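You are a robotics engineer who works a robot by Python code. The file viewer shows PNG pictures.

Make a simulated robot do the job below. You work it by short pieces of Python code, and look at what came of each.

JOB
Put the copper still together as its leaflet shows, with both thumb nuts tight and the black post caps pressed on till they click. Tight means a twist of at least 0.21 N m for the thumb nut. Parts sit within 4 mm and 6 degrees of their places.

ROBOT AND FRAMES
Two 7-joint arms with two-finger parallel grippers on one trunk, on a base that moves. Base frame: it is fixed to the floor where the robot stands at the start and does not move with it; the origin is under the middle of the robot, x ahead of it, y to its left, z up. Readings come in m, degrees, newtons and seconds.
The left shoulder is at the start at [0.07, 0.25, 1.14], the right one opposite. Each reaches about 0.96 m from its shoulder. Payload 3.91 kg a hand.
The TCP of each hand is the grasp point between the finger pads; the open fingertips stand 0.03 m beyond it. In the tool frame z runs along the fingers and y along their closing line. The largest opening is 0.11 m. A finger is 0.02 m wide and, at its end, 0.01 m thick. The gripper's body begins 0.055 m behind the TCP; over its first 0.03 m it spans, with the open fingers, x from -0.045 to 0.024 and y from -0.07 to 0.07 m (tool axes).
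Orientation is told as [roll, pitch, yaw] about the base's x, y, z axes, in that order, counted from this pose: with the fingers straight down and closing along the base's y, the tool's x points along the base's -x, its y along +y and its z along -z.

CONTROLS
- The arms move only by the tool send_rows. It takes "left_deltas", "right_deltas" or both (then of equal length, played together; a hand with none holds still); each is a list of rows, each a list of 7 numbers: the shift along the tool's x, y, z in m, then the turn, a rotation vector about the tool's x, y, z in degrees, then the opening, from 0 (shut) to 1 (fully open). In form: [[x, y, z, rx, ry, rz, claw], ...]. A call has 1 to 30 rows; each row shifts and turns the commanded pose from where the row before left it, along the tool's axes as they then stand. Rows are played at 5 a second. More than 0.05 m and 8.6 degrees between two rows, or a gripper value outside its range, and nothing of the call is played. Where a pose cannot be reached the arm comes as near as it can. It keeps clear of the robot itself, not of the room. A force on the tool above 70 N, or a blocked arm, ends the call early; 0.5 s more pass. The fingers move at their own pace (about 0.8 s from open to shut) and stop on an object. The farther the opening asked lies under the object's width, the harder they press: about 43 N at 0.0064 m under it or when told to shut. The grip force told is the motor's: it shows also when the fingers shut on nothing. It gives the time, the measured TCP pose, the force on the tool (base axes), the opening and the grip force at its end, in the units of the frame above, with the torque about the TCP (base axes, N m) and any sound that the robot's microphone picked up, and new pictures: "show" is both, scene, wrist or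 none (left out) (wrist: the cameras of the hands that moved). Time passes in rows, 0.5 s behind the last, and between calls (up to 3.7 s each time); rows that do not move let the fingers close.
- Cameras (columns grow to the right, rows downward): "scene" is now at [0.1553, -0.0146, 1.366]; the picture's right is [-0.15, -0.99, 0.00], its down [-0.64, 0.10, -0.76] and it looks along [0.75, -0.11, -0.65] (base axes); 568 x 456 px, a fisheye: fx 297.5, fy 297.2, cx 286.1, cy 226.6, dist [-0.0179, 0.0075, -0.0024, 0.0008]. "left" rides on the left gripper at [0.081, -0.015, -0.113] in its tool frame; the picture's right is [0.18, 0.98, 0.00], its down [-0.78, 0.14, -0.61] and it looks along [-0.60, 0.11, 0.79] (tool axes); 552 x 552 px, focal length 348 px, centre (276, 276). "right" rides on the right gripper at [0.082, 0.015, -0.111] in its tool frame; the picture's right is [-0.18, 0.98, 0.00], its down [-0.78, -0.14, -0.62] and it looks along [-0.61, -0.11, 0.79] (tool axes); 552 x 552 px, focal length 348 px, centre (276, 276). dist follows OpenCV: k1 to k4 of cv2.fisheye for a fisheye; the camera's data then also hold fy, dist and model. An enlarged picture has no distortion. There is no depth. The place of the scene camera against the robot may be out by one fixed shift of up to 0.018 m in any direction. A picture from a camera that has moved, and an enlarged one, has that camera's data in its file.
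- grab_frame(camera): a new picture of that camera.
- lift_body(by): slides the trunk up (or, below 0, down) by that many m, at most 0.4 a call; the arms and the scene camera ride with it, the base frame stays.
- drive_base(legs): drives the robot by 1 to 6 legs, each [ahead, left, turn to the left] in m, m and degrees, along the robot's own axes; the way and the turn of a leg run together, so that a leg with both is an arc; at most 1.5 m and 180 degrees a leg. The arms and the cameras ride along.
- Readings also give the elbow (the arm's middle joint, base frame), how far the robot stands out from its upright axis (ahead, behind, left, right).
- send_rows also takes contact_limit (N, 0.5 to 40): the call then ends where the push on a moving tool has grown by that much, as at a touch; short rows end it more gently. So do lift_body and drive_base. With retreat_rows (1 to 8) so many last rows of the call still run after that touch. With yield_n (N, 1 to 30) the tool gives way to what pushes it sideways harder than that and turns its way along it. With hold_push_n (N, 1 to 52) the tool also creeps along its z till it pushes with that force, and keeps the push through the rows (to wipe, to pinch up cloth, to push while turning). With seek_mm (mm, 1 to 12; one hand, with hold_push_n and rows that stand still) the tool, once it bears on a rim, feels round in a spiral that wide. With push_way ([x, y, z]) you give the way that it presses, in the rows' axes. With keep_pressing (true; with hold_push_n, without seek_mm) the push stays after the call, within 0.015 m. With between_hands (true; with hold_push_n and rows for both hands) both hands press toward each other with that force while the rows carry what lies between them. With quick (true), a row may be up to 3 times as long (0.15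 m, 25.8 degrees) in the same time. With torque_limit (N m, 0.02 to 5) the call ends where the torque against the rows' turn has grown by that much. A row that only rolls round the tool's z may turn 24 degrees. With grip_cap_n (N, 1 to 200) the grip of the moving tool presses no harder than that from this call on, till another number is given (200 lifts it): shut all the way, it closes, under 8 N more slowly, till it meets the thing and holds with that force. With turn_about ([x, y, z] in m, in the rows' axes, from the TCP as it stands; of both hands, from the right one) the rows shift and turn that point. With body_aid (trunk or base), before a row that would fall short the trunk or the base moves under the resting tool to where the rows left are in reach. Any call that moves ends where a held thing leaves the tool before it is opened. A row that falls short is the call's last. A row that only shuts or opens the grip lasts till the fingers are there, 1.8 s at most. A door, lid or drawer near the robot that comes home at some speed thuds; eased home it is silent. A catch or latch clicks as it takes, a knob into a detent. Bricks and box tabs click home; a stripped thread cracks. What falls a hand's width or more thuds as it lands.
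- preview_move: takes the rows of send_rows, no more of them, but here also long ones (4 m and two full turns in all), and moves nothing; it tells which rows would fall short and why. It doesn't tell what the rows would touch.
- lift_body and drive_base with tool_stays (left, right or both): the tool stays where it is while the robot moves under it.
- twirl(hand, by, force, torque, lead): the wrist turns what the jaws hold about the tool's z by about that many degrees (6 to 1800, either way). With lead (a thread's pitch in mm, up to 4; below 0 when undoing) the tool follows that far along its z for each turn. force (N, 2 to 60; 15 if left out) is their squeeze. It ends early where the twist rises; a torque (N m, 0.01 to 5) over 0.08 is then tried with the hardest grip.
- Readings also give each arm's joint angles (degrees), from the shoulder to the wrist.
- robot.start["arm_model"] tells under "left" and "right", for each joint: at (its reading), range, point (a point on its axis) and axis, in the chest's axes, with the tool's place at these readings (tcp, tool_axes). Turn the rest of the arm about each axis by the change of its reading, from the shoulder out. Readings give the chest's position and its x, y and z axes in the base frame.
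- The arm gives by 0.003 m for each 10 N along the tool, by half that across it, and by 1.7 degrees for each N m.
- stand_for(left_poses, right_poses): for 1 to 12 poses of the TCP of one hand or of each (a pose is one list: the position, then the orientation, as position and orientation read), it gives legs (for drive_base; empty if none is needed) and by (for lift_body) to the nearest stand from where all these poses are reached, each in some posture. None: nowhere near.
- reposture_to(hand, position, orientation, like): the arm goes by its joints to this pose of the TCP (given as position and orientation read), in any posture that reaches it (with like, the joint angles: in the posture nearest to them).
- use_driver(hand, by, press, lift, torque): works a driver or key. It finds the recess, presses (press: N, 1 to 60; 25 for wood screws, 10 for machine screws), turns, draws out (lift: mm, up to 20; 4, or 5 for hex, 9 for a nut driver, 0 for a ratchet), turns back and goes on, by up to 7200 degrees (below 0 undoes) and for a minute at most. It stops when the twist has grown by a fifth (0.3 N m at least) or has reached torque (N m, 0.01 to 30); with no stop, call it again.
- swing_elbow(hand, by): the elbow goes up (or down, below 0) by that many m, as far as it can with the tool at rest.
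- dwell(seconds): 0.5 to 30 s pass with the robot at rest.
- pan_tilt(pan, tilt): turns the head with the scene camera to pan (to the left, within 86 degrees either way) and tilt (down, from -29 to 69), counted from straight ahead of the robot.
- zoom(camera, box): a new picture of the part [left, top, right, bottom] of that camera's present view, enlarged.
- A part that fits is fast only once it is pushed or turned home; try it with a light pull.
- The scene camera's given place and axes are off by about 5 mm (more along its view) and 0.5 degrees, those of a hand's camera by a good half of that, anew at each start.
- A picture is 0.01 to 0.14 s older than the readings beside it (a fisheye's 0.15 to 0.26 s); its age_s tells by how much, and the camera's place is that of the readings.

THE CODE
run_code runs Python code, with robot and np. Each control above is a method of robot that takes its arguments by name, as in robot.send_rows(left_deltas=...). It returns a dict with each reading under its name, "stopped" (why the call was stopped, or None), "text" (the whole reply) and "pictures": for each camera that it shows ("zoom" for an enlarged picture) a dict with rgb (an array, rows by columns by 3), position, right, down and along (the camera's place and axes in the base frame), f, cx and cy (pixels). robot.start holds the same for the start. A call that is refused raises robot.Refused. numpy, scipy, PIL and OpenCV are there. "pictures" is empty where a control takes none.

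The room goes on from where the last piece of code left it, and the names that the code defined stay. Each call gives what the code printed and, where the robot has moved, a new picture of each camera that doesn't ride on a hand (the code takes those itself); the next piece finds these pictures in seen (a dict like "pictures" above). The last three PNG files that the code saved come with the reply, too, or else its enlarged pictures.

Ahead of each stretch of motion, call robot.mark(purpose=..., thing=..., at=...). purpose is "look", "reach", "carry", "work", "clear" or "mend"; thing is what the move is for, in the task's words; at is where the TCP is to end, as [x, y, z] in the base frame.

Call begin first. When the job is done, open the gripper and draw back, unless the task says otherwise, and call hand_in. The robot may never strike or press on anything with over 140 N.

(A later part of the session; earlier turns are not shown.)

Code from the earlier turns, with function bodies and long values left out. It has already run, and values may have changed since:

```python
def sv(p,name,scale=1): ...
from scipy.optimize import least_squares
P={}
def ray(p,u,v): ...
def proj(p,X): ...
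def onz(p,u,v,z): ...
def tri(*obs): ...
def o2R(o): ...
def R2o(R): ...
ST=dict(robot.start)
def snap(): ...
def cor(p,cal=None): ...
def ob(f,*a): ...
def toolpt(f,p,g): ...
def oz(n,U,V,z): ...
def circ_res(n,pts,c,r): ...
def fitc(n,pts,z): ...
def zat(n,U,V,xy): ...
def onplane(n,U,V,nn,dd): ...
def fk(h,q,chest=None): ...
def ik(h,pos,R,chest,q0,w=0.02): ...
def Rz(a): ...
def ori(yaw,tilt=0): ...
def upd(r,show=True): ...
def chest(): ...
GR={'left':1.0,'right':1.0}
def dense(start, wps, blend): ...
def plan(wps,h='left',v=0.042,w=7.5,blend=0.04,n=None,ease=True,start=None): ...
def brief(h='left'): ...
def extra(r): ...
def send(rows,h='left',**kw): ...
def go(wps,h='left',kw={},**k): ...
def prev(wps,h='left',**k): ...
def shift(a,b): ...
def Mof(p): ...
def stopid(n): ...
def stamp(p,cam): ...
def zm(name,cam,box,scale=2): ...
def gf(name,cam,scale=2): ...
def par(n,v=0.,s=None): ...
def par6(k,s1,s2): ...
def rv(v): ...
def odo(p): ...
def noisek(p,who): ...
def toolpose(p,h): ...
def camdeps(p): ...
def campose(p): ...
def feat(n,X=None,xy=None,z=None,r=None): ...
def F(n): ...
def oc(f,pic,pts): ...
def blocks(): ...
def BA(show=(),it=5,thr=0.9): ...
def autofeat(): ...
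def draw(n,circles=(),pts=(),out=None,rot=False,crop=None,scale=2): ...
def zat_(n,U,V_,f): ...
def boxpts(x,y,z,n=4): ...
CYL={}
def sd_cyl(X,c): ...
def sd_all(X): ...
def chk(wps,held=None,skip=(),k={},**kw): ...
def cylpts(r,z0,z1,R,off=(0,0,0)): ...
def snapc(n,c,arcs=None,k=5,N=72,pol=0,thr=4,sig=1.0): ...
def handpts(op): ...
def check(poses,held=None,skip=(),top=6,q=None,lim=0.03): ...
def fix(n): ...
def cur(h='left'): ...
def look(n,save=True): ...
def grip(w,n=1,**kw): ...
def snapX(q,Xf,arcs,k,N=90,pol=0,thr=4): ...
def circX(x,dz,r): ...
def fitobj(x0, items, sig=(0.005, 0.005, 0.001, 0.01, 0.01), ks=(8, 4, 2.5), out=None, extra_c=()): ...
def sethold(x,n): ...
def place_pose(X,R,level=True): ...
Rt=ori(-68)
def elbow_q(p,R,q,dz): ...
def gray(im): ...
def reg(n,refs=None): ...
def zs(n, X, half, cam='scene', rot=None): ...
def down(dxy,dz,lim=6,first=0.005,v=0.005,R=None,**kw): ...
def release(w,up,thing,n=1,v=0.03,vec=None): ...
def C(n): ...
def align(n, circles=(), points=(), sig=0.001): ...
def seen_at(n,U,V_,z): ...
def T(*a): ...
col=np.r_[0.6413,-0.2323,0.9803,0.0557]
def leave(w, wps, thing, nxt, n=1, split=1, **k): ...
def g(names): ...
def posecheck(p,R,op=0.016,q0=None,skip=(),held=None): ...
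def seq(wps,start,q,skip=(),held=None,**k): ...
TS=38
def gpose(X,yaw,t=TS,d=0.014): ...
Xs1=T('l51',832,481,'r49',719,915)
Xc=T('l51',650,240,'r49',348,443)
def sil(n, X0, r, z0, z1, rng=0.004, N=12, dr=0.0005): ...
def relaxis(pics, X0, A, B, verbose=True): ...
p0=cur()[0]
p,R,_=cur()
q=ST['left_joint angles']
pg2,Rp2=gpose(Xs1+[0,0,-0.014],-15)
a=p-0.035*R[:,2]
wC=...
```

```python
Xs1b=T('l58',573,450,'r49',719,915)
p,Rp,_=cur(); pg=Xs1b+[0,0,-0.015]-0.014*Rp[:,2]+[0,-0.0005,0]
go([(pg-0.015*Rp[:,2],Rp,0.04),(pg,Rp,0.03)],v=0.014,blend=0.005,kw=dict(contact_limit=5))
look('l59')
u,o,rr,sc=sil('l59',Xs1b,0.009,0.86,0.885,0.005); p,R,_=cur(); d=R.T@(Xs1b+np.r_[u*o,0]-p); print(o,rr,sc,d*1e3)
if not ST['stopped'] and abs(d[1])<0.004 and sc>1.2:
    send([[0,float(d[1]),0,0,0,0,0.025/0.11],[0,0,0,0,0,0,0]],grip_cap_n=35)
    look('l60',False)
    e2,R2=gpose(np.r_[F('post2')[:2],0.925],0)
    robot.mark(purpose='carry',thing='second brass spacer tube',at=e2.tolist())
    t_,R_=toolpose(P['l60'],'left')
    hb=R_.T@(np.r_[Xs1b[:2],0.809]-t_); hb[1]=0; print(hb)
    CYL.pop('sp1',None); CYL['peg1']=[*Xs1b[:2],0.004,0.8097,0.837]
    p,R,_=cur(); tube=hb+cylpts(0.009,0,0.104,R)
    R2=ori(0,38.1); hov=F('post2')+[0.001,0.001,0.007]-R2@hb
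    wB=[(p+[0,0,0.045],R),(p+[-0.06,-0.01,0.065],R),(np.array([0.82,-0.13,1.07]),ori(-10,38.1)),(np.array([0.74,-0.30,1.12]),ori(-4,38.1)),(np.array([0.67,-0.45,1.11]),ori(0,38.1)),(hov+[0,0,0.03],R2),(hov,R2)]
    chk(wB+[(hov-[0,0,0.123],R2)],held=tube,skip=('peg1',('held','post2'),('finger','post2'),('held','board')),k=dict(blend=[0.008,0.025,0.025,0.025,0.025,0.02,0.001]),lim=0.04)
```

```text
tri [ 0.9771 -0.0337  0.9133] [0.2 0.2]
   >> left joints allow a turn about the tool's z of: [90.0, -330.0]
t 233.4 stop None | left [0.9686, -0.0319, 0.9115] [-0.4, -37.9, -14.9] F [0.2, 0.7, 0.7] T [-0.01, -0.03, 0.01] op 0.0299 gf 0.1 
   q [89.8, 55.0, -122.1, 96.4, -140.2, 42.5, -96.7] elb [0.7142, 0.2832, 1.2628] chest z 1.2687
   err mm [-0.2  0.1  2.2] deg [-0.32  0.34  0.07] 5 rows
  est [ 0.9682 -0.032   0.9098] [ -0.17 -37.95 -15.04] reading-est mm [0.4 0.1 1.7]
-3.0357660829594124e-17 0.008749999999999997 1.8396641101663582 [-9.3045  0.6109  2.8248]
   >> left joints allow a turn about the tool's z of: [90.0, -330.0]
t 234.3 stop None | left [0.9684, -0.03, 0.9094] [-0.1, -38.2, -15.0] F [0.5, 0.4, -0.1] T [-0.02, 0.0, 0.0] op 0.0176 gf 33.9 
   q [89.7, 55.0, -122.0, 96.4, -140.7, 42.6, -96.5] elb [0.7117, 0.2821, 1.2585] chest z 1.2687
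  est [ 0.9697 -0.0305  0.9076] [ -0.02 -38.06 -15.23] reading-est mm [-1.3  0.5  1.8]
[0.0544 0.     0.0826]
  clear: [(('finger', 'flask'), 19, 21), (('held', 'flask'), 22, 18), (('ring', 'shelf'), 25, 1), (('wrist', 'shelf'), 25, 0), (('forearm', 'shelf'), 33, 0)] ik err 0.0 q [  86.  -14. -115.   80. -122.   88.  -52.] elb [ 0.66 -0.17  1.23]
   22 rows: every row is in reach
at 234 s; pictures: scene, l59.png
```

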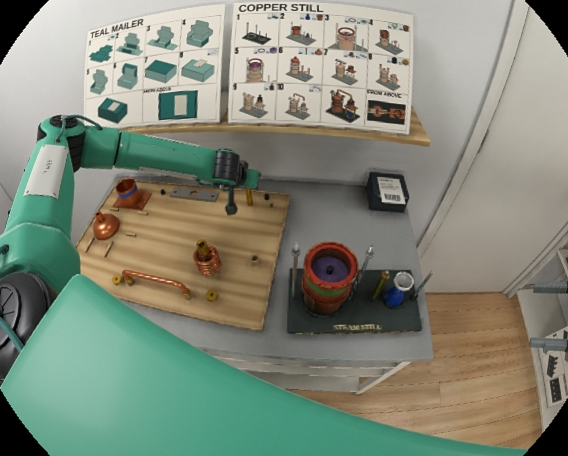

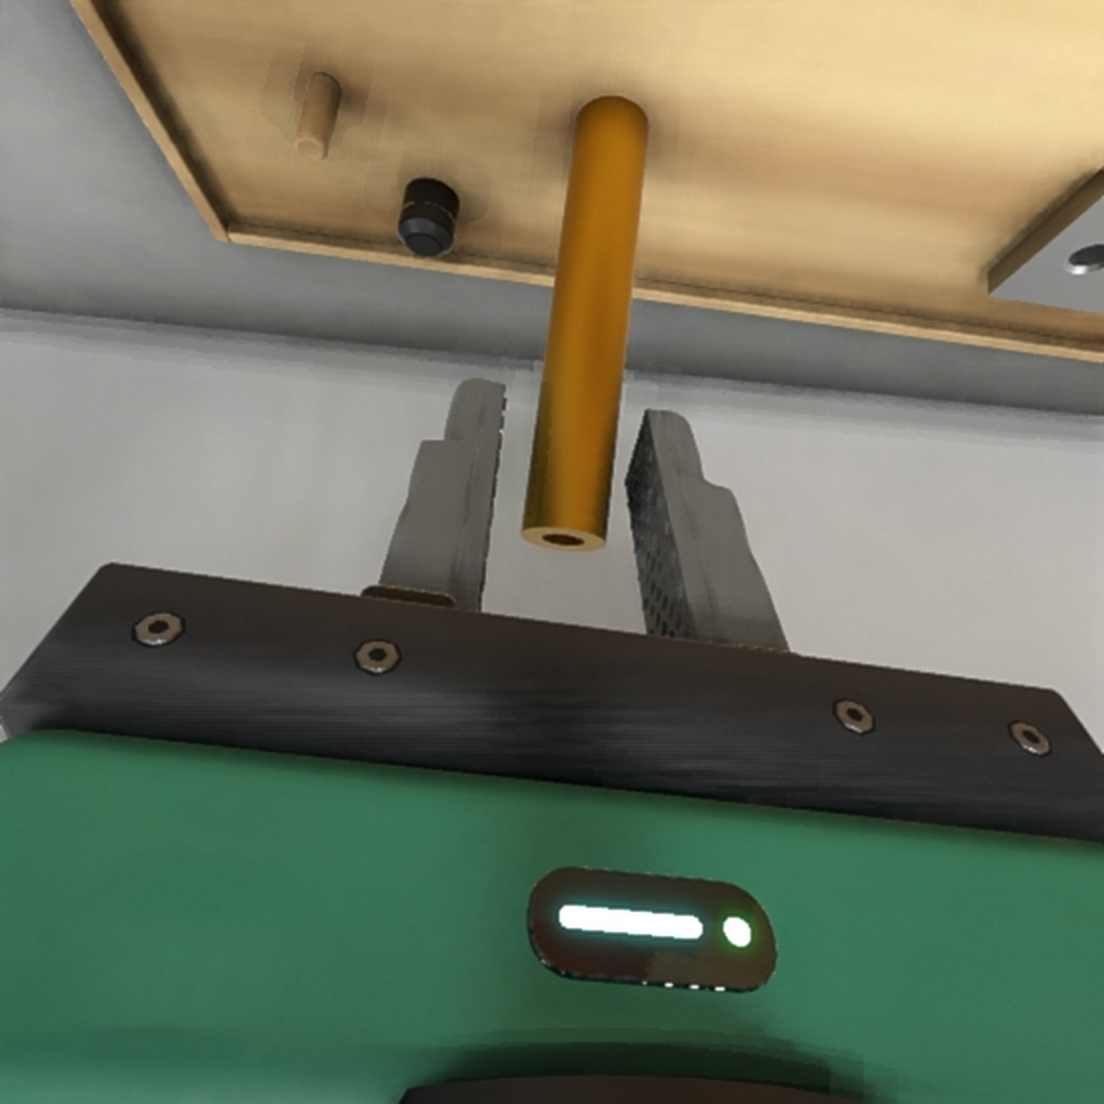

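```python
def golift(steps,wps,kw={},**k):
    # straight steps (world vectors) first, flowing into the planned path
    p,R,_=cur(); o=GR['left']; rows=[[*map(float,R.T@np.array(s_)),0,0,0,o] for s_ in steps]
    r2,poses=plan(wps,start=(p+np.sum(steps,0),R,o*0.11),**k); r=send(rows+r2,**kw)
    print('   err mm',((cur()[0]-poses[-1][0])*1000).round(1),len(rows+r2),'rows'); return r
wB=[(p+[-0.06,-0.01,0.07],R),(np.array([0.82,-0.13,1.07]),ori(-10,38.1)),(np.array([0.74,-0.30,1.12]),ori(-4,38.1)),(np.array([0.67,-0.45,1.11]),ori(0,38.1)),(hov+[0,0,0.03],R2),(hov,R2)]
golift([[0,0,0.006],[0,0,0.010],[0,0,0.012],[0,0,0.014]],wB,blend=0.025)
look('l61',False); zm('l61a','left',[240,0,360,120]); zs('s61',F('post2'),25); zs('r61',F('post2'),46,'right')
dxy=relaxis(['l61a','s61','r61'],F('post2'),(0.004,0.92,0.938,0.005),(0.009,0.963,0.978,0.007))
```

```text
>> left joints allow a turn about the tool's z of: [120.0, -240.0]
t 239.8 stop None | left [0.619, -0.4715, 1.0605] [-0.4, -38.0, 0.1] F [-0.1, -0.6, -0.3] T [-0.01, 0.02, -0.02] op 0.0175 gf 34.0 
   q [97.5, -11.2, -105.7, 87.8, -113.8, 94.5, -54.6] elb [0.6707, -0.1545, 1.3182] chest z 1.2704
   err mm [-0.5  0.2  5.8] 22 rows
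  est [ 0.6187 -0.4719  1.0594] [ -0.26 -38.02  -0.05] reading-est mm [0.3 0.4 1.1]
  reg s61 (np.int64(6), 's4a', array([-3.6646, -1.5223], dtype=float32))
  reg r61 (np.int64(6), 'r5a', array([ 0.4462, -0.2571], dtype=float32))
   l61a u [-0.12  0.99] fixed 0.45 (r 3.95, 1.64) held 0.10 (r 8.90, 1.74) diff -0.35
   s61 u [0.74 0.67] fixed -0.40 (r 4.00, 1.93) held -0.40 (r 8.95, 1.96) diff -0.00
   r61 u [-0.66  0.75] fixed -0.20 (r 4.00, 1.69) held -1.00 (r 8.85, 1.55) diff -0.80
   offset mm [ 0.52 -0.45] res [-0.15  0.09  0.12]
at 240 s; pictures: scene, l61a.png, s61.png, r61.png
```

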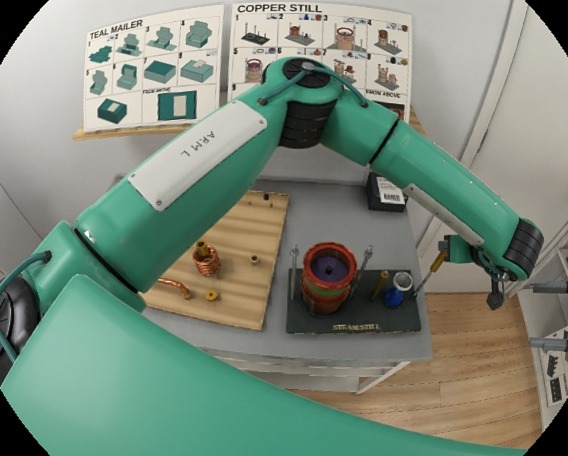

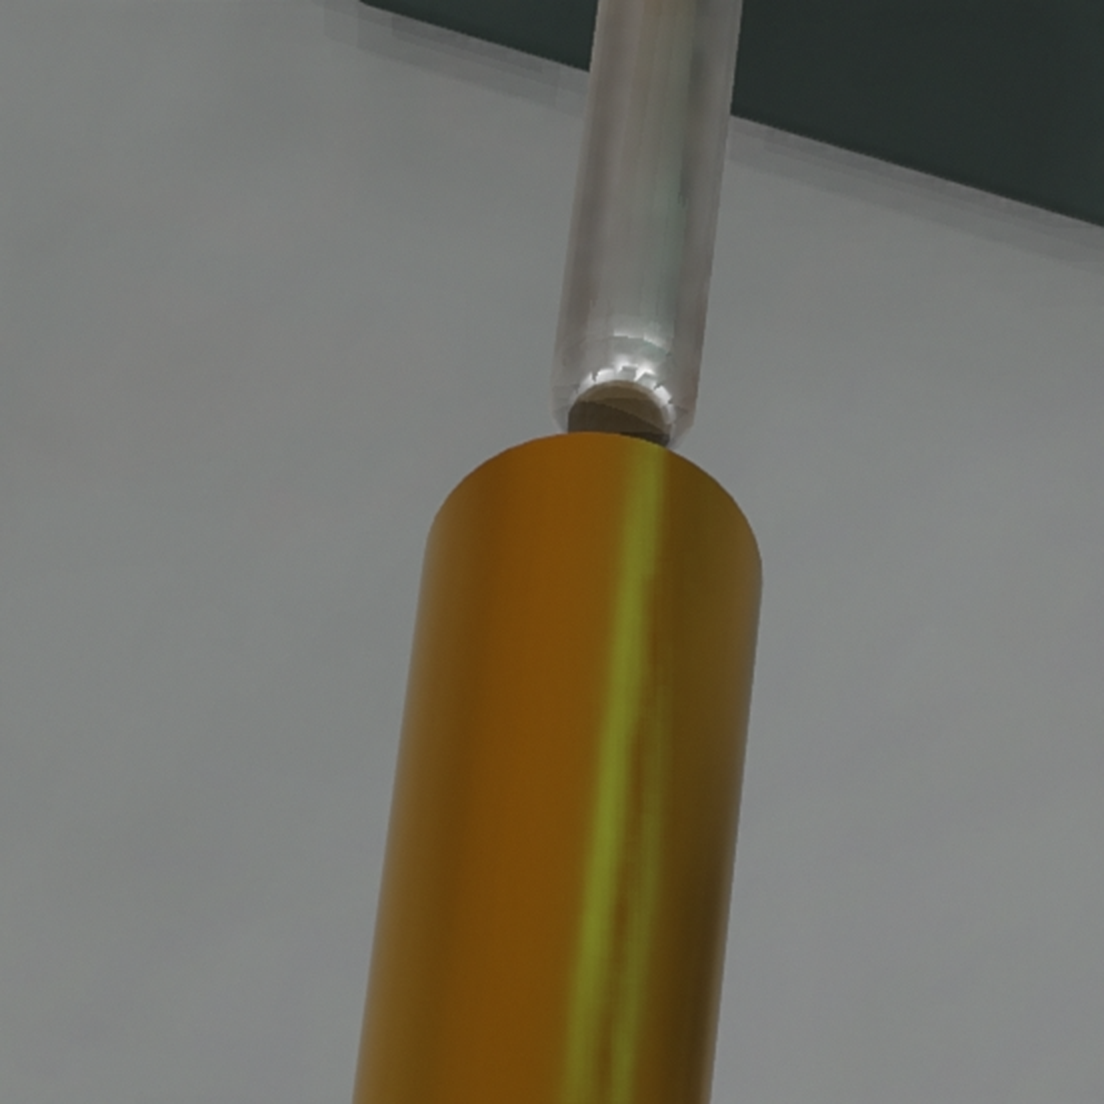

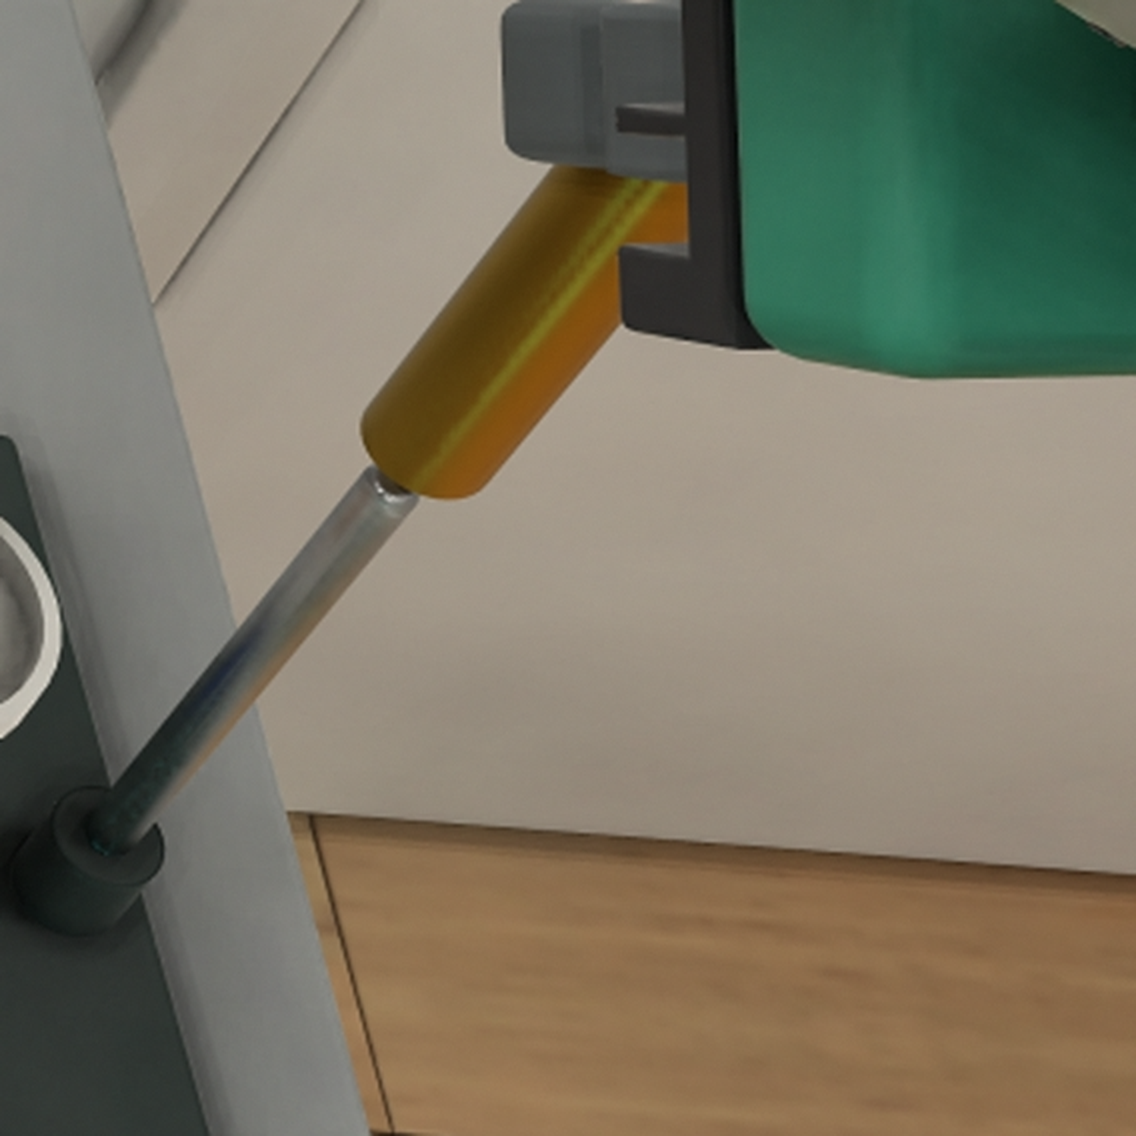

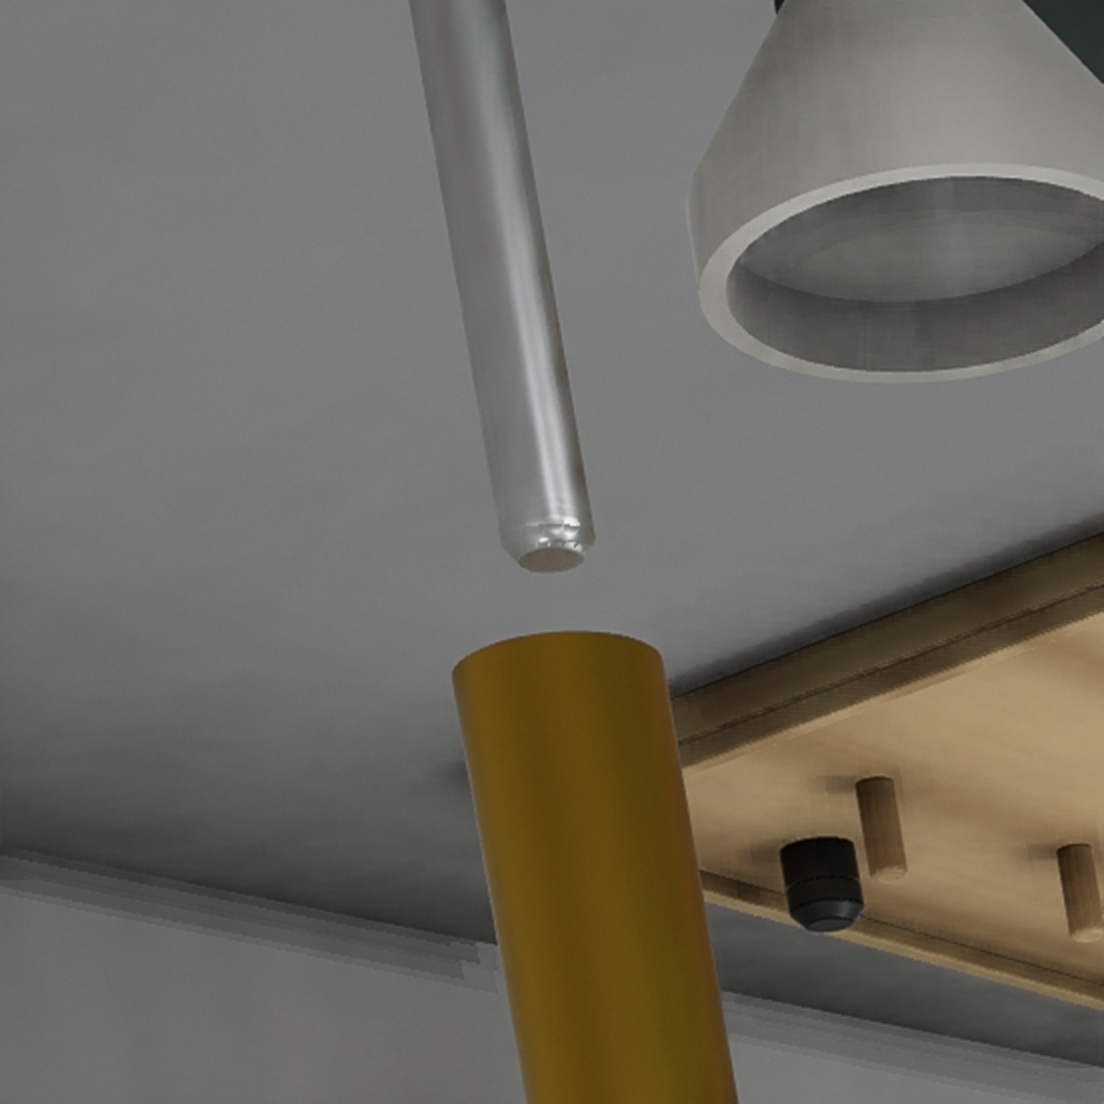

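```python
p0=cur()[0]
down((-0.0005,0.0004),0.135,lim=7,first=0.005)
print((cur()[0]-p0)*1e3)
look('l62'); zs('r62',np.r_[F('post2')[:2],0.89],90,'right')
```

```text
>> left joints allow a turn about the tool's z of: [120.0, -250.0]
   >> stopped in row 27 (left hand): the force on the tool changed by as much as was asked; the commanded pose now lies on the row's line, as far along as the tool got
t 245.8 stop stopped in row 27 (left hand): the force on the tool changed by as much as was asked; the commanded pose now lies on the row's line, as far along as the tool got | left [0.617, -0.4706, 0.9362] [-0.4, -38.1, 0.1] F [-0.4, -3.0, -0.3] T [-0.02, -0.03, -0.01] op 0.0175 gf 33.8 
   q [87.4, -14.3, -115.6, 82.1, -121.2, 87.3, -50.2] elb [0.6577, -0.17, 1.2456] chest z 1.2702
   err mm [-1.2  0.9 11.8] deg [-0.11 -0.08  0.07] 28 rows
[  -1.6705    1.3448 -123.2266]
  est [ 0.6182 -0.4715  0.9343] [ -0.44 -38.05  -0.06] reading-est mm [-1.2  0.9  1.9]
  reg r62 (np.int64(2), 'r3b', array([4.9885, 3.4339], dtype=float32))
at 246 s; pictures: scene, l62.png, r62.png
```

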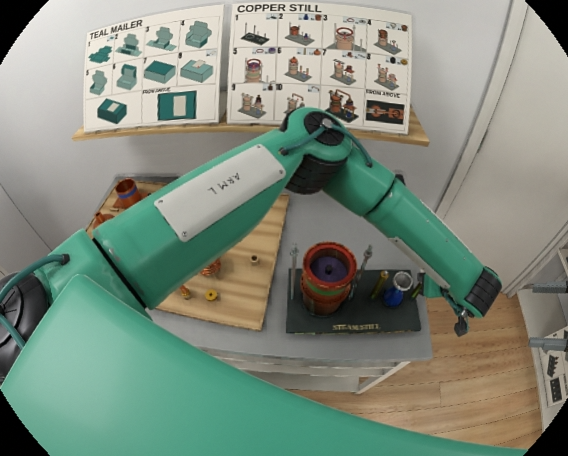

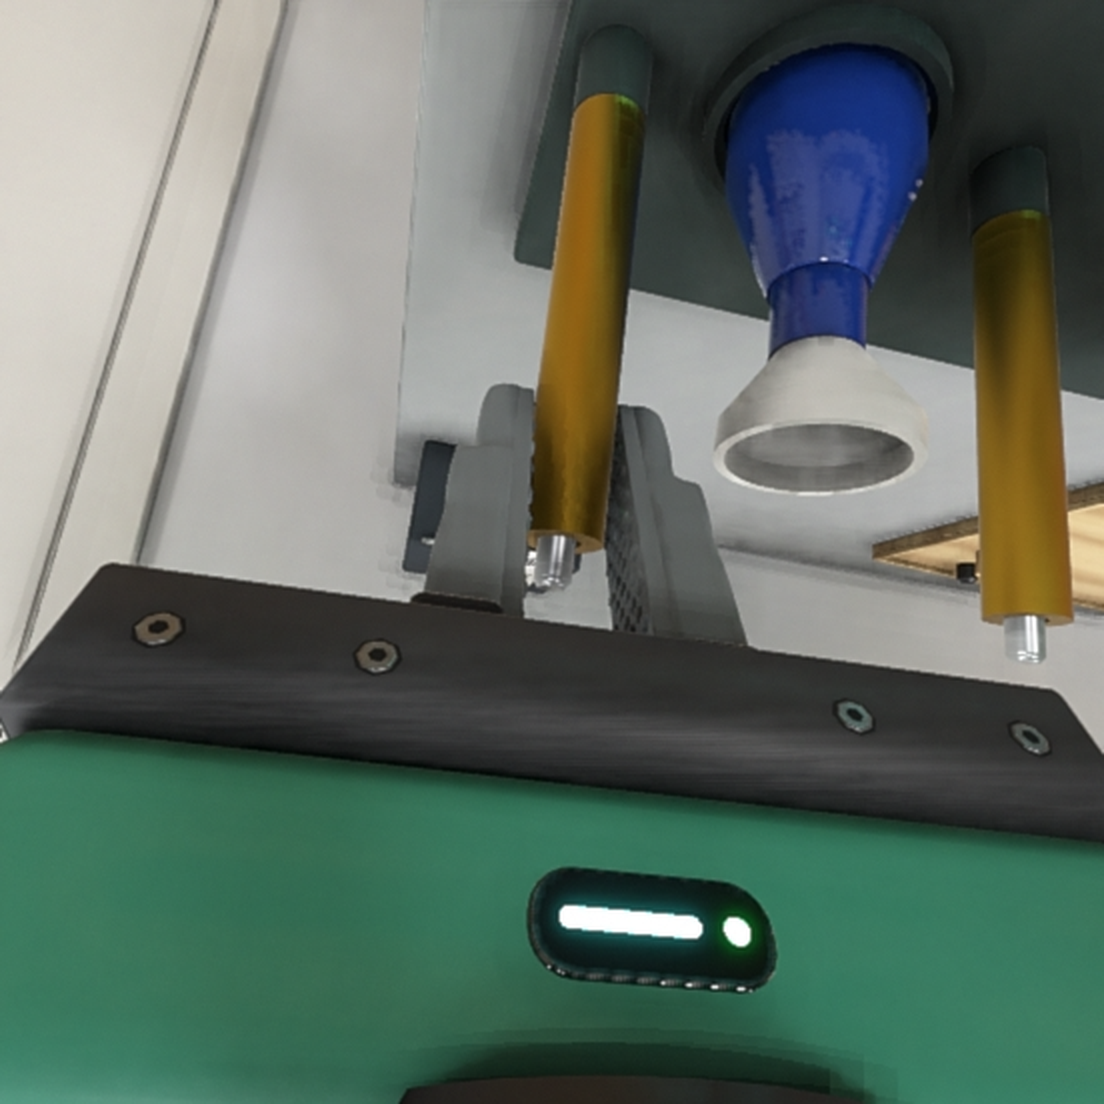

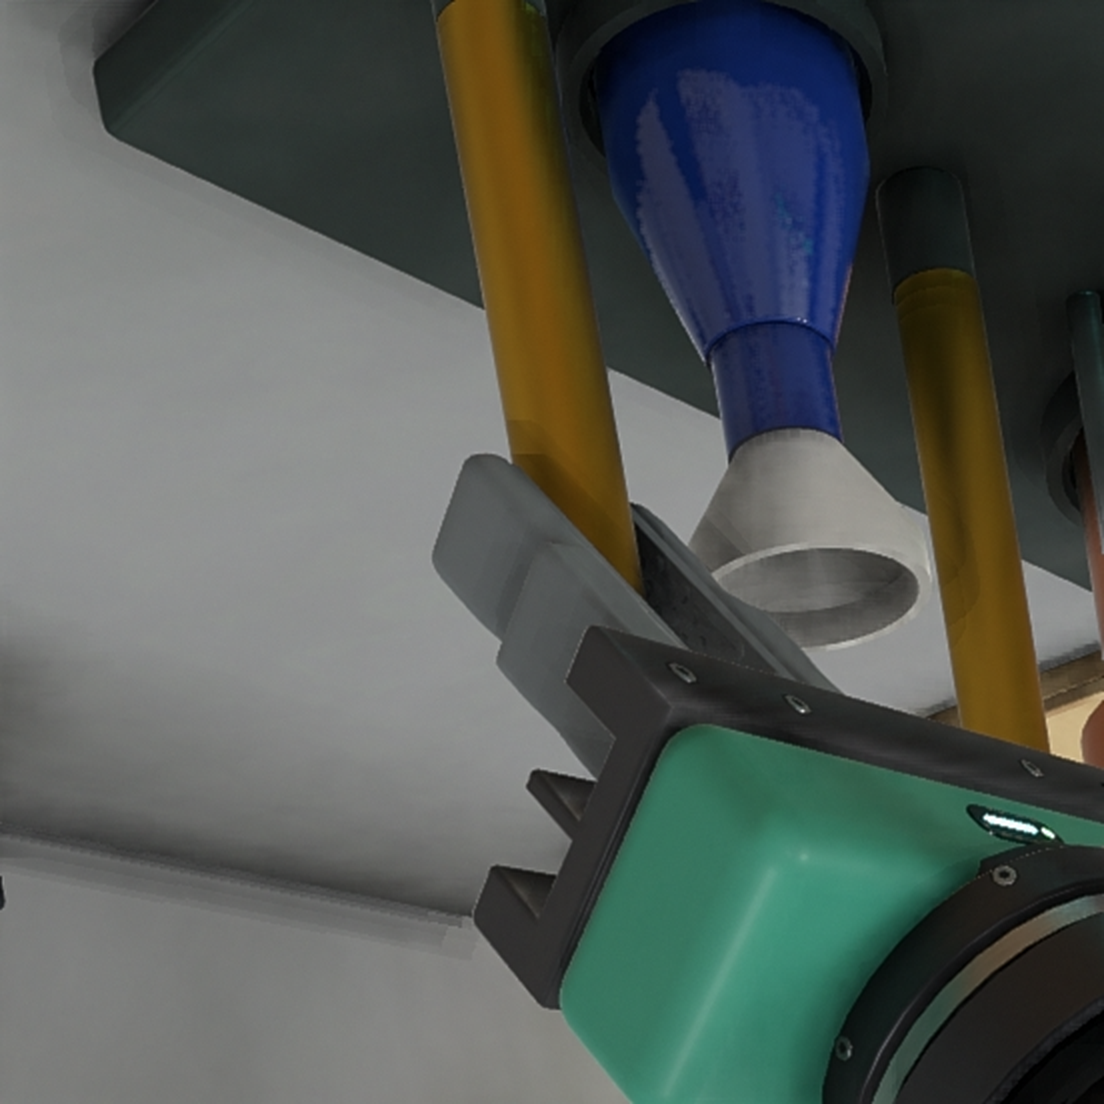

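```python
CYL['spB']=[*F('post2')[:2],0.009,0.81,0.94]
dn=F('domeN'); print(dn, F('cupH1'),F('cupH2'))
CYL['dome']=[dn[0],dn[1],0.052,0.8097,0.85]; CYL['domeN']=[dn[0],dn[1],0.011,0.8097,0.883]
p,R,_=cur(); q=ST['left_joint angles']
a=p-0.035*R[:,2]
for yd in(5,20):
  Rd=ori(yd); pd=np.r_[dn[:2],0.894]
  wC=[(np.array([0.595,-0.44,1.06]),ori(0,34),0.035),(np.array([0.64,-0.31,1.135]),ori(0,28),0.04),(np.array([0.72,0.05,1.10]),ori(3,12),0.045),(pd+[-0.03,-0.05,0.075],Rd,0.05),(pd+[0,0,0.03],Rd,0.05)]
  _,_,q2=seq([(a,R,0.03)]+wC+[(pd,Rd,0.04)],(p,R,0.03),q,skip=('post2','spB','domeN','dome'),blend=0.03)
  dome=np.vstack([cylpts(0.052,-0.085,-0.07,Rd),cylpts(0.03,-0.07,-0.035,Rd)])
  wD=[(pd+[-0.005,-0.005,0.07],Rd),(np.array([0.74,0.15,1.12]),ori(-20)),(np.array([0.66,-0.10,1.16]),ori(-50)),(np.r_[col[:2],1.16],Rt),(np.r_[col[:2],1.07],Rt)]
  seq(wD,(pd,Rd,0.022),q2,skip=('domeN','dome',('held','board')),held=dome,blend=0.035)
```

```text
[0.8843 0.4579 0.8832] [1.0179 0.4521 0.818 ] [1.0058 0.3452 0.8132]
  clear: [(('finger', 'flask'), 11, 0), (('wrist', 'shelf'), 30, 28)] ik err 7.8 q [  63.   88.  -93.   69.  -81.   61. -170.] elb [0.55 0.44 1.26]
     n 30 min [  63.  -15. -121.   69. -120.   61. -170.] max [103. 100. -93. 137. -81.  96. -50.]
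  clear: [(('held', 'boiler'), 5, 23), (('held', 'rod2c'), 11, 21), (('held', 'rod1c'), 13, 21), (('held', 'rod2'), 15, 21), (('held', 'rod1'), 17, 21), (('wrist', 'shelf'), 29, 0)] ik err 6.0 q [  81.   31.  -82.  118.  -95.   96. -137.] elb [0.76 0.12 1.22]
     n 24 min [  62.   31.  -91.   70.  -95.   64. -170.] max [  89.  100.  -72.  132.  -81.  102. -127.]
  clear: [(('finger', 'flask'), 11, 0), (('wrist', 'shelf'), 30, 28)] ik err 0.0 q [  88.   87. -121.   67.  -76.   61. -160.] elb [0.56 0.44 1.26]
     n 30 min [  88.  -15. -121.   67. -120.   61. -160.] max [103. 100. -98. 137. -76.  96. -50.]
  clear: [(('held', 'boiler'), 5, 23), (('held', 'rod2c'), 11, 21), (('held', 'rod1c'), 13, 21), (('held', 'rod2'), 16, 21), (('held', 'rod1'), 18, 21), (('wrist', 'shelf'), 29, 0)] ik err 0.0 q [  96.   31.  -98.  118.  -88.   83. -136.] elb [0.76 0.12 1.3 ]
     n 24 min [  90.   31. -119.   69.  -93.   64. -158.] max [ 105.  100.  -92.  132.  -77.   95. -129.]
at 246 s; pictures: none, as the robot has not moved
```

```python
Rd=ori(25); pd=np.r_[dn[:2],0.894]
release(0.03,0,'second brass spacer tube',vec=a-p)
robot.mark(purpose='reach',thing='dome',at=pd.tolist())
wC=[(np.array([0.595,-0.44,1.06]),ori(0,34),0.035),(np.array([0.64,-0.31,1.135]),ori(2,28),0.04),(np.array([0.72,0.05,1.10]),ori(10,12),0.045),(pd+[-0.03,-0.05,0.075],Rd,0.05),(pd+[-0.003,0,0.033],Rd,0.05)]
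chk(wC,skip=('post2','spB','domeN','dome'),k=dict(blend=0.03))
go(wC,blend=0.03)
look('l63'); draw('l63',pts=['domeN','cupH1','cupH2','capL']); zs('s63',F('domeN')+[0.06,-0.03,0],40)
```

```text
>> left joints allow a turn about the tool's z of: [120.0, -250.0]
t 247.2 stop None | left [0.5952, -0.4711, 0.9657] [-0.4, -38.0, 0.1] F [0.0, -0.6, 0.1] T [-0.01, 0.03, -0.02] op 0.0304 gf 0.1 
   q [89.7, -15.2, -113.2, 84.8, -119.0, 90.5, -49.1] elb [0.6524, -0.1759, 1.2605] chest z 1.2704
  clear: [(('wrist', 'shelf'), 30, 27)] ik err 0.0 q [  92.   90. -118.   70.  -80.   66. -153.] elb [0.54 0.45 1.26]
   28 rows: every row is in reach
   >> left joints allow a turn about the tool's z of: [20.0, -320.0]
t 254.1 stop None | left [0.8795, 0.4574, 0.9269] [0.1, 0.1, 25.1] F [0.2, 0.0, 0.6] T [0.03, -0.01, 0.02] op 0.0497 gf 0.1 
   q [85.6, 91.6, -110.1, 71.3, -81.5, 66.9, -152.2] elb [0.534, 0.4576, 1.2634] chest z 1.2676
   err mm [-1.8 -0.5 -0.1] deg [0.05 0.13 0.1 ] 28 rows
  est [0.879  0.46   0.9247] [ 0.03  0.16 24.81] reading-est mm [ 0.5 -2.6  2.2]
  reg s63 (np.int64(44), 's4d', array([ 2.0445, -4.447 ], dtype=float32))
at 254 s; pictures: scene, l63.png, s63.png
```

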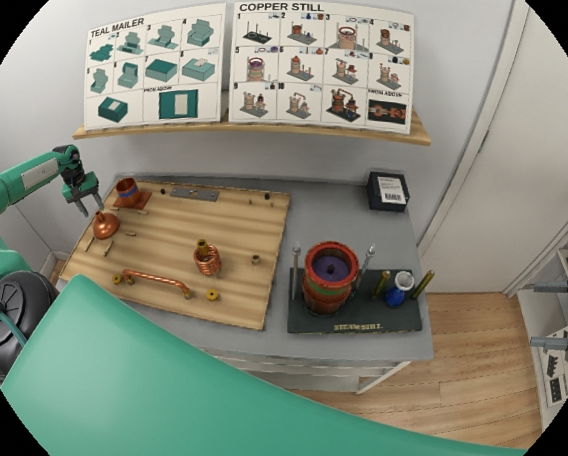

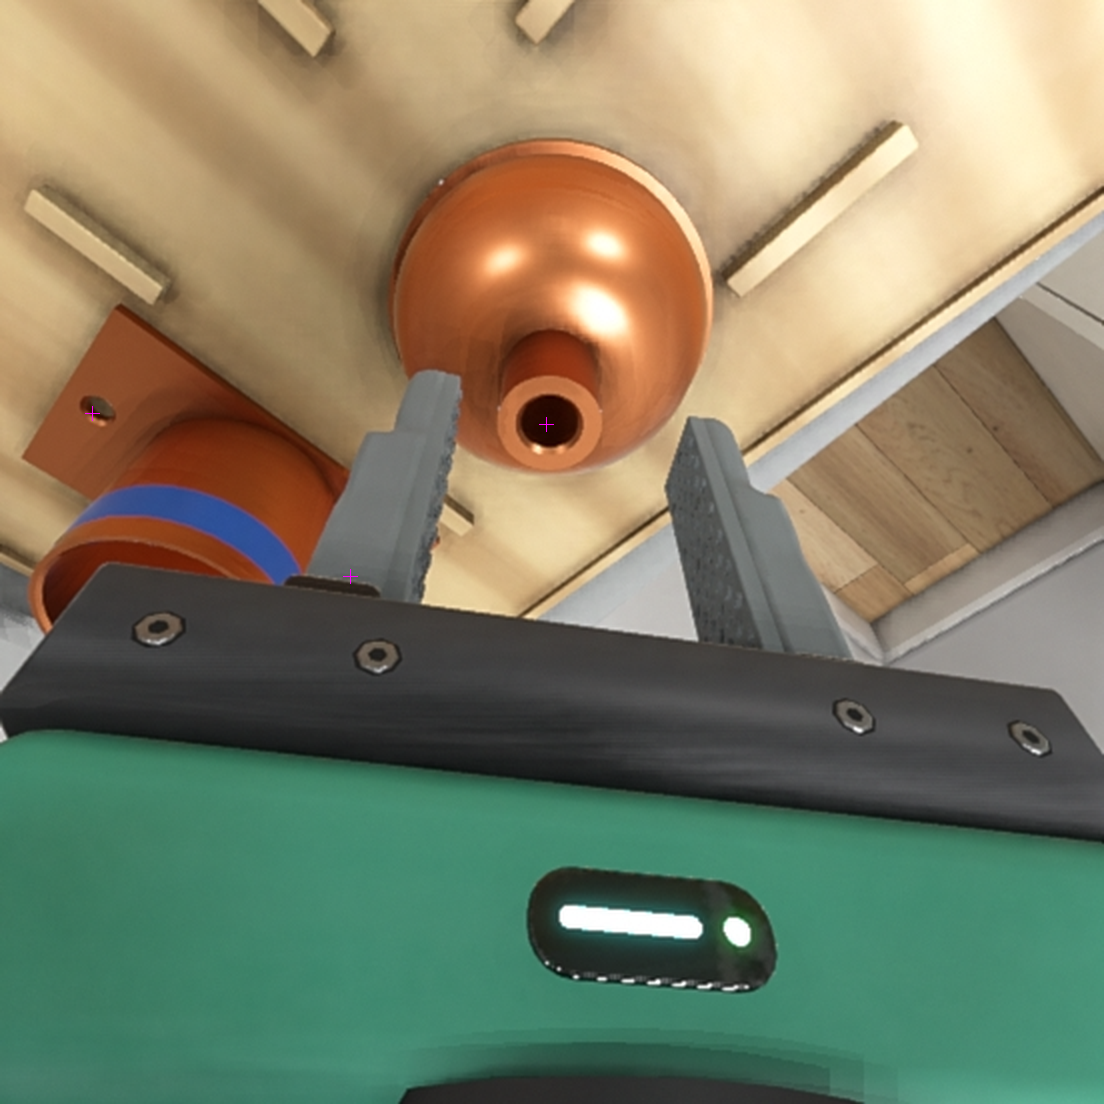

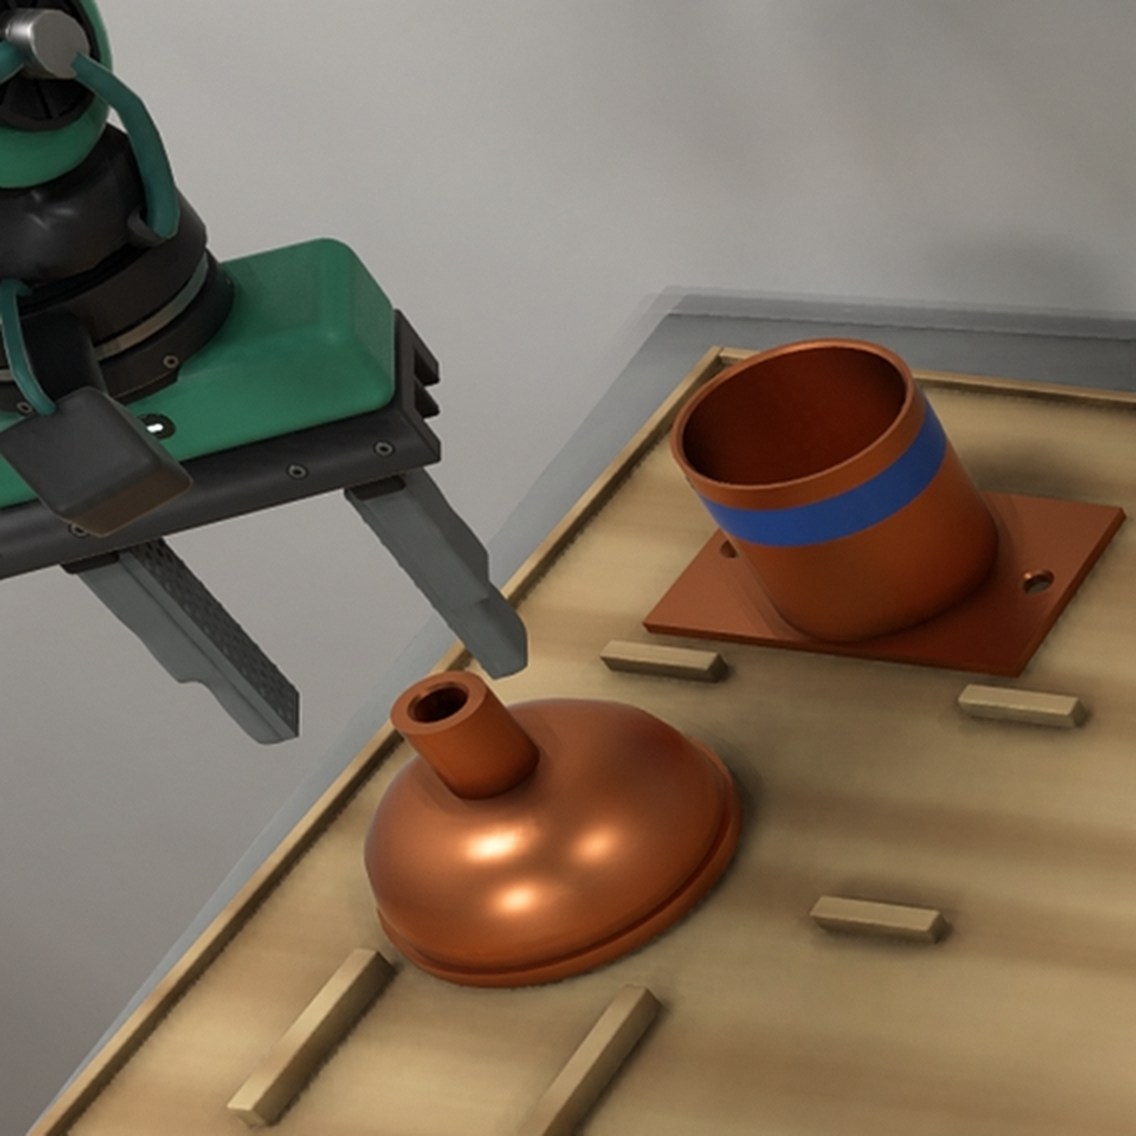

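```python
Xd=T('l63',549,423,'s63',438,703)
cH2=T('l63',99,410,'s63',1038,581); cFR=T('l63',119,305,'s63',1020,668); cBR=T('l63',24,456,'s63',1123,508); cFL=oz('s63',644,625,cFR[2]); print(cFL)
def circ(n,pts,z,x0):
    X=np.array([oz(n,u,v,z) for u,v in pts]); s=least_squares(lambda c:np.hypot(X[:,0]-c[0],X[:,1]-c[1])-c[2],x0); print('  circ',n,z,s.x.round(4),(s.fun*1e3).round(1)); return s.x
circ('l63',[(497,423),(602,423),(549,375),(549,470)],Xd[2],[0.884,0.458,0.012])
circ('l63',[(391,295),(713,300),(550,141),(650,180)],0.8135,[0.884,0.458,0.05])
Xn=seen_at('l63',549,423,Xd[2])
pd=np.r_[Xn[:2],Xd[2]+0.012]; R=cur()[1]
go([(pd+[0,0,0.014],R,0.045),(pd,R,0.036)],v=0.014,blend=0.006,kw=dict(contact_limit=5))
look('l64'); seen_at('l64',*(2*proj(C('l64'),Xn)),Xd[2]); draw('l64',circles=[np.r_[Xn,0.012]])
```

```text
tri [0.8838 0.4576 0.884 ] [0.5 0.5]
  tri [1.006  0.3459 0.8107] [0.8 0.8]
  tri [0.9653 0.3407 0.8082] [1.7 1.7]
  tri [1.0432 0.3273 0.8099] [0.8 0.8]
[0.9906 0.4772 0.8082]
  circ l63 0.884018766517902 [0.8837 0.4583 0.0129] [-0.1 -0.1  0.1  0.1]
  circ l63 0.8135 [0.8852 0.4596 0.0519] [-0.1  0.2  0.5 -0.6]
  seen [0.8834 0.4579 0.884 ] from tcp mm [  4.3  -2.2 -40.7]
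   >> left joints allow a turn about the tool's z of: [20.0, -320.0]
t 256.1 stop None | left [0.8829, 0.4553, 0.8984] [0.1, 0.0, 25.1] F [0.0, 1.1, 0.4] T [-0.03, -0.02, -0.02] op 0.0356 gf 0.0 
   q [82.3, 89.0, -112.0, 68.9, -78.5, 62.3, -153.0] elb [0.5479, 0.4488, 1.2574] chest z 1.2676
   err mm [-0.5 -2.6  2.4] deg [ 0.13 -0.12  0.29] 4 rows
  est [0.8831 0.4564 0.8974] [-0.05  0.03 24.98] reading-est mm [-0.2 -1.1  1. ]
  seen [0.8834 0.4579 0.884 ] from tcp mm [  0.3   1.5 -13.4]
at 256 s; pictures: scene, l64.png
```

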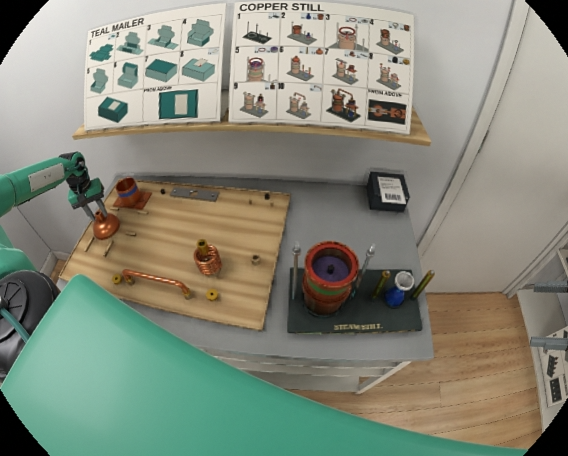

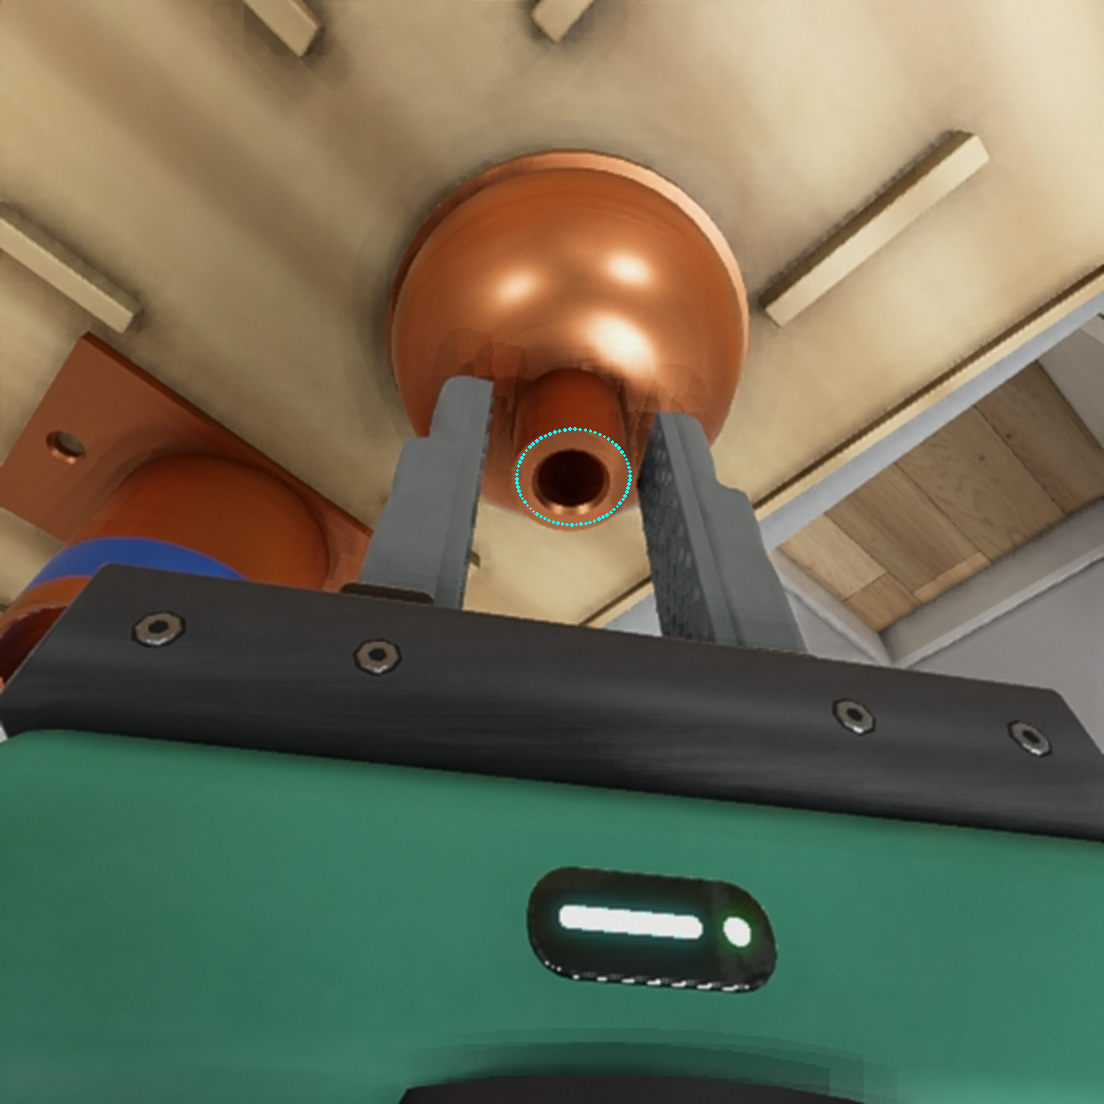

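```python
send([[0,0.0008,0,0,0,0,0]],grip_cap_n=40)
look('l65',False)
t_,R_=toolpose(P['l65'],'left')
print(ST['left_opening'])
if 0.022<ST['left_opening']<0.028:
    CYL.pop('dome'); CYL.pop('domeN')
    robot.mark(purpose='carry',thing='dome',at=[col[0],col[1],1.063])
    p,R,_=cur()
    dome=np.vstack([cylpts(0.052,-0.088,-0.07,Rd),cylpts(0.03,-0.07,-0.035,Rd)])
    wD=[(p+[-0.01,-0.01,0.07],Rd),(np.array([0.74,0.15,1.12]),ori(-15)),(np.array([0.66,-0.10,1.165]),ori(-50)),(np.r_[col[:2],1.165],Rt),(np.r_[col[:2],1.076],Rt)]
    chk(wD,skip=(('held','board'),),held=dome,k=dict(blend=0.035))
    go(wD,blend=0.035)
    look('l66',False); zm('l66a','left',[155,40,415,300]); zs('s66',[col[0],col[1],1.0],48); zs('r66',[col[0],col[1],1.0],70,'right')
```

```text
>> left joints allow a turn about the tool's z of: [10.0, -320.0]
t 256.7 stop None | left [0.8829, 0.4556, 0.8984] [0.1, 0.0, 25.1] F [0.2, -0.1, 0.6] T [0.07, 0.02, -0.04] op 0.025 gf 43.0 
   q [82.3, 89.0, -112.0, 68.8, -78.5, 62.3, -153.1] elb [0.5479, 0.4488, 1.2574] chest z 1.2676
  est [0.883  0.4567 0.8974] [-0.04  0.06 24.96] reading-est mm [-0.1 -1.1  1. ]
0.025
  clear: [(('held', 'boiler'), 8, 23), (('held', 'rod2c'), 11, 22), (('held', 'rod1c'), 13, 22), (('held', 'rod2'), 15, 21), (('held', 'rod1'), 17, 21)] ik err 0.0 q [  92.   31.  -93.  117.  -89.   88. -136.] elb [0.76 0.12 1.28]
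   24 rows: every row is in reach
   >> left joints allow a turn about the tool's z of: [30.0, -310.0]
t 262.7 stop None | left [0.6441, -0.2345, 1.0764] [0.2, 0.2, -67.6] F [-0.4, -0.8, -3.3] T [0.02, -0.01, 0.01] op 0.025 gf 43.3 
   q [93.3, 30.8, -93.0, 117.9, -88.3, 87.7, -135.8] elb [0.7606, 0.1196, 1.2854] chest z 1.2648
   err mm [ 2.8 -2.2  0.4] deg [ 0.26 -0.11  0.4 ] 24 rows
  est [ 0.6445 -0.2357  1.0749] [  0.16   0.18 -67.7 ] reading-est mm [-0.4  1.2  1.5]
  reg s66 (np.int64(10), 's4b', array([ 3.1374, -9.3181], dtype=float32))
  reg r66 (np.int64(13), 'r9', array([ 0.1282, -0.1015], dtype=float32))
at 263 s; pictures: scene, l66a.png, s66.png, r66.png
```

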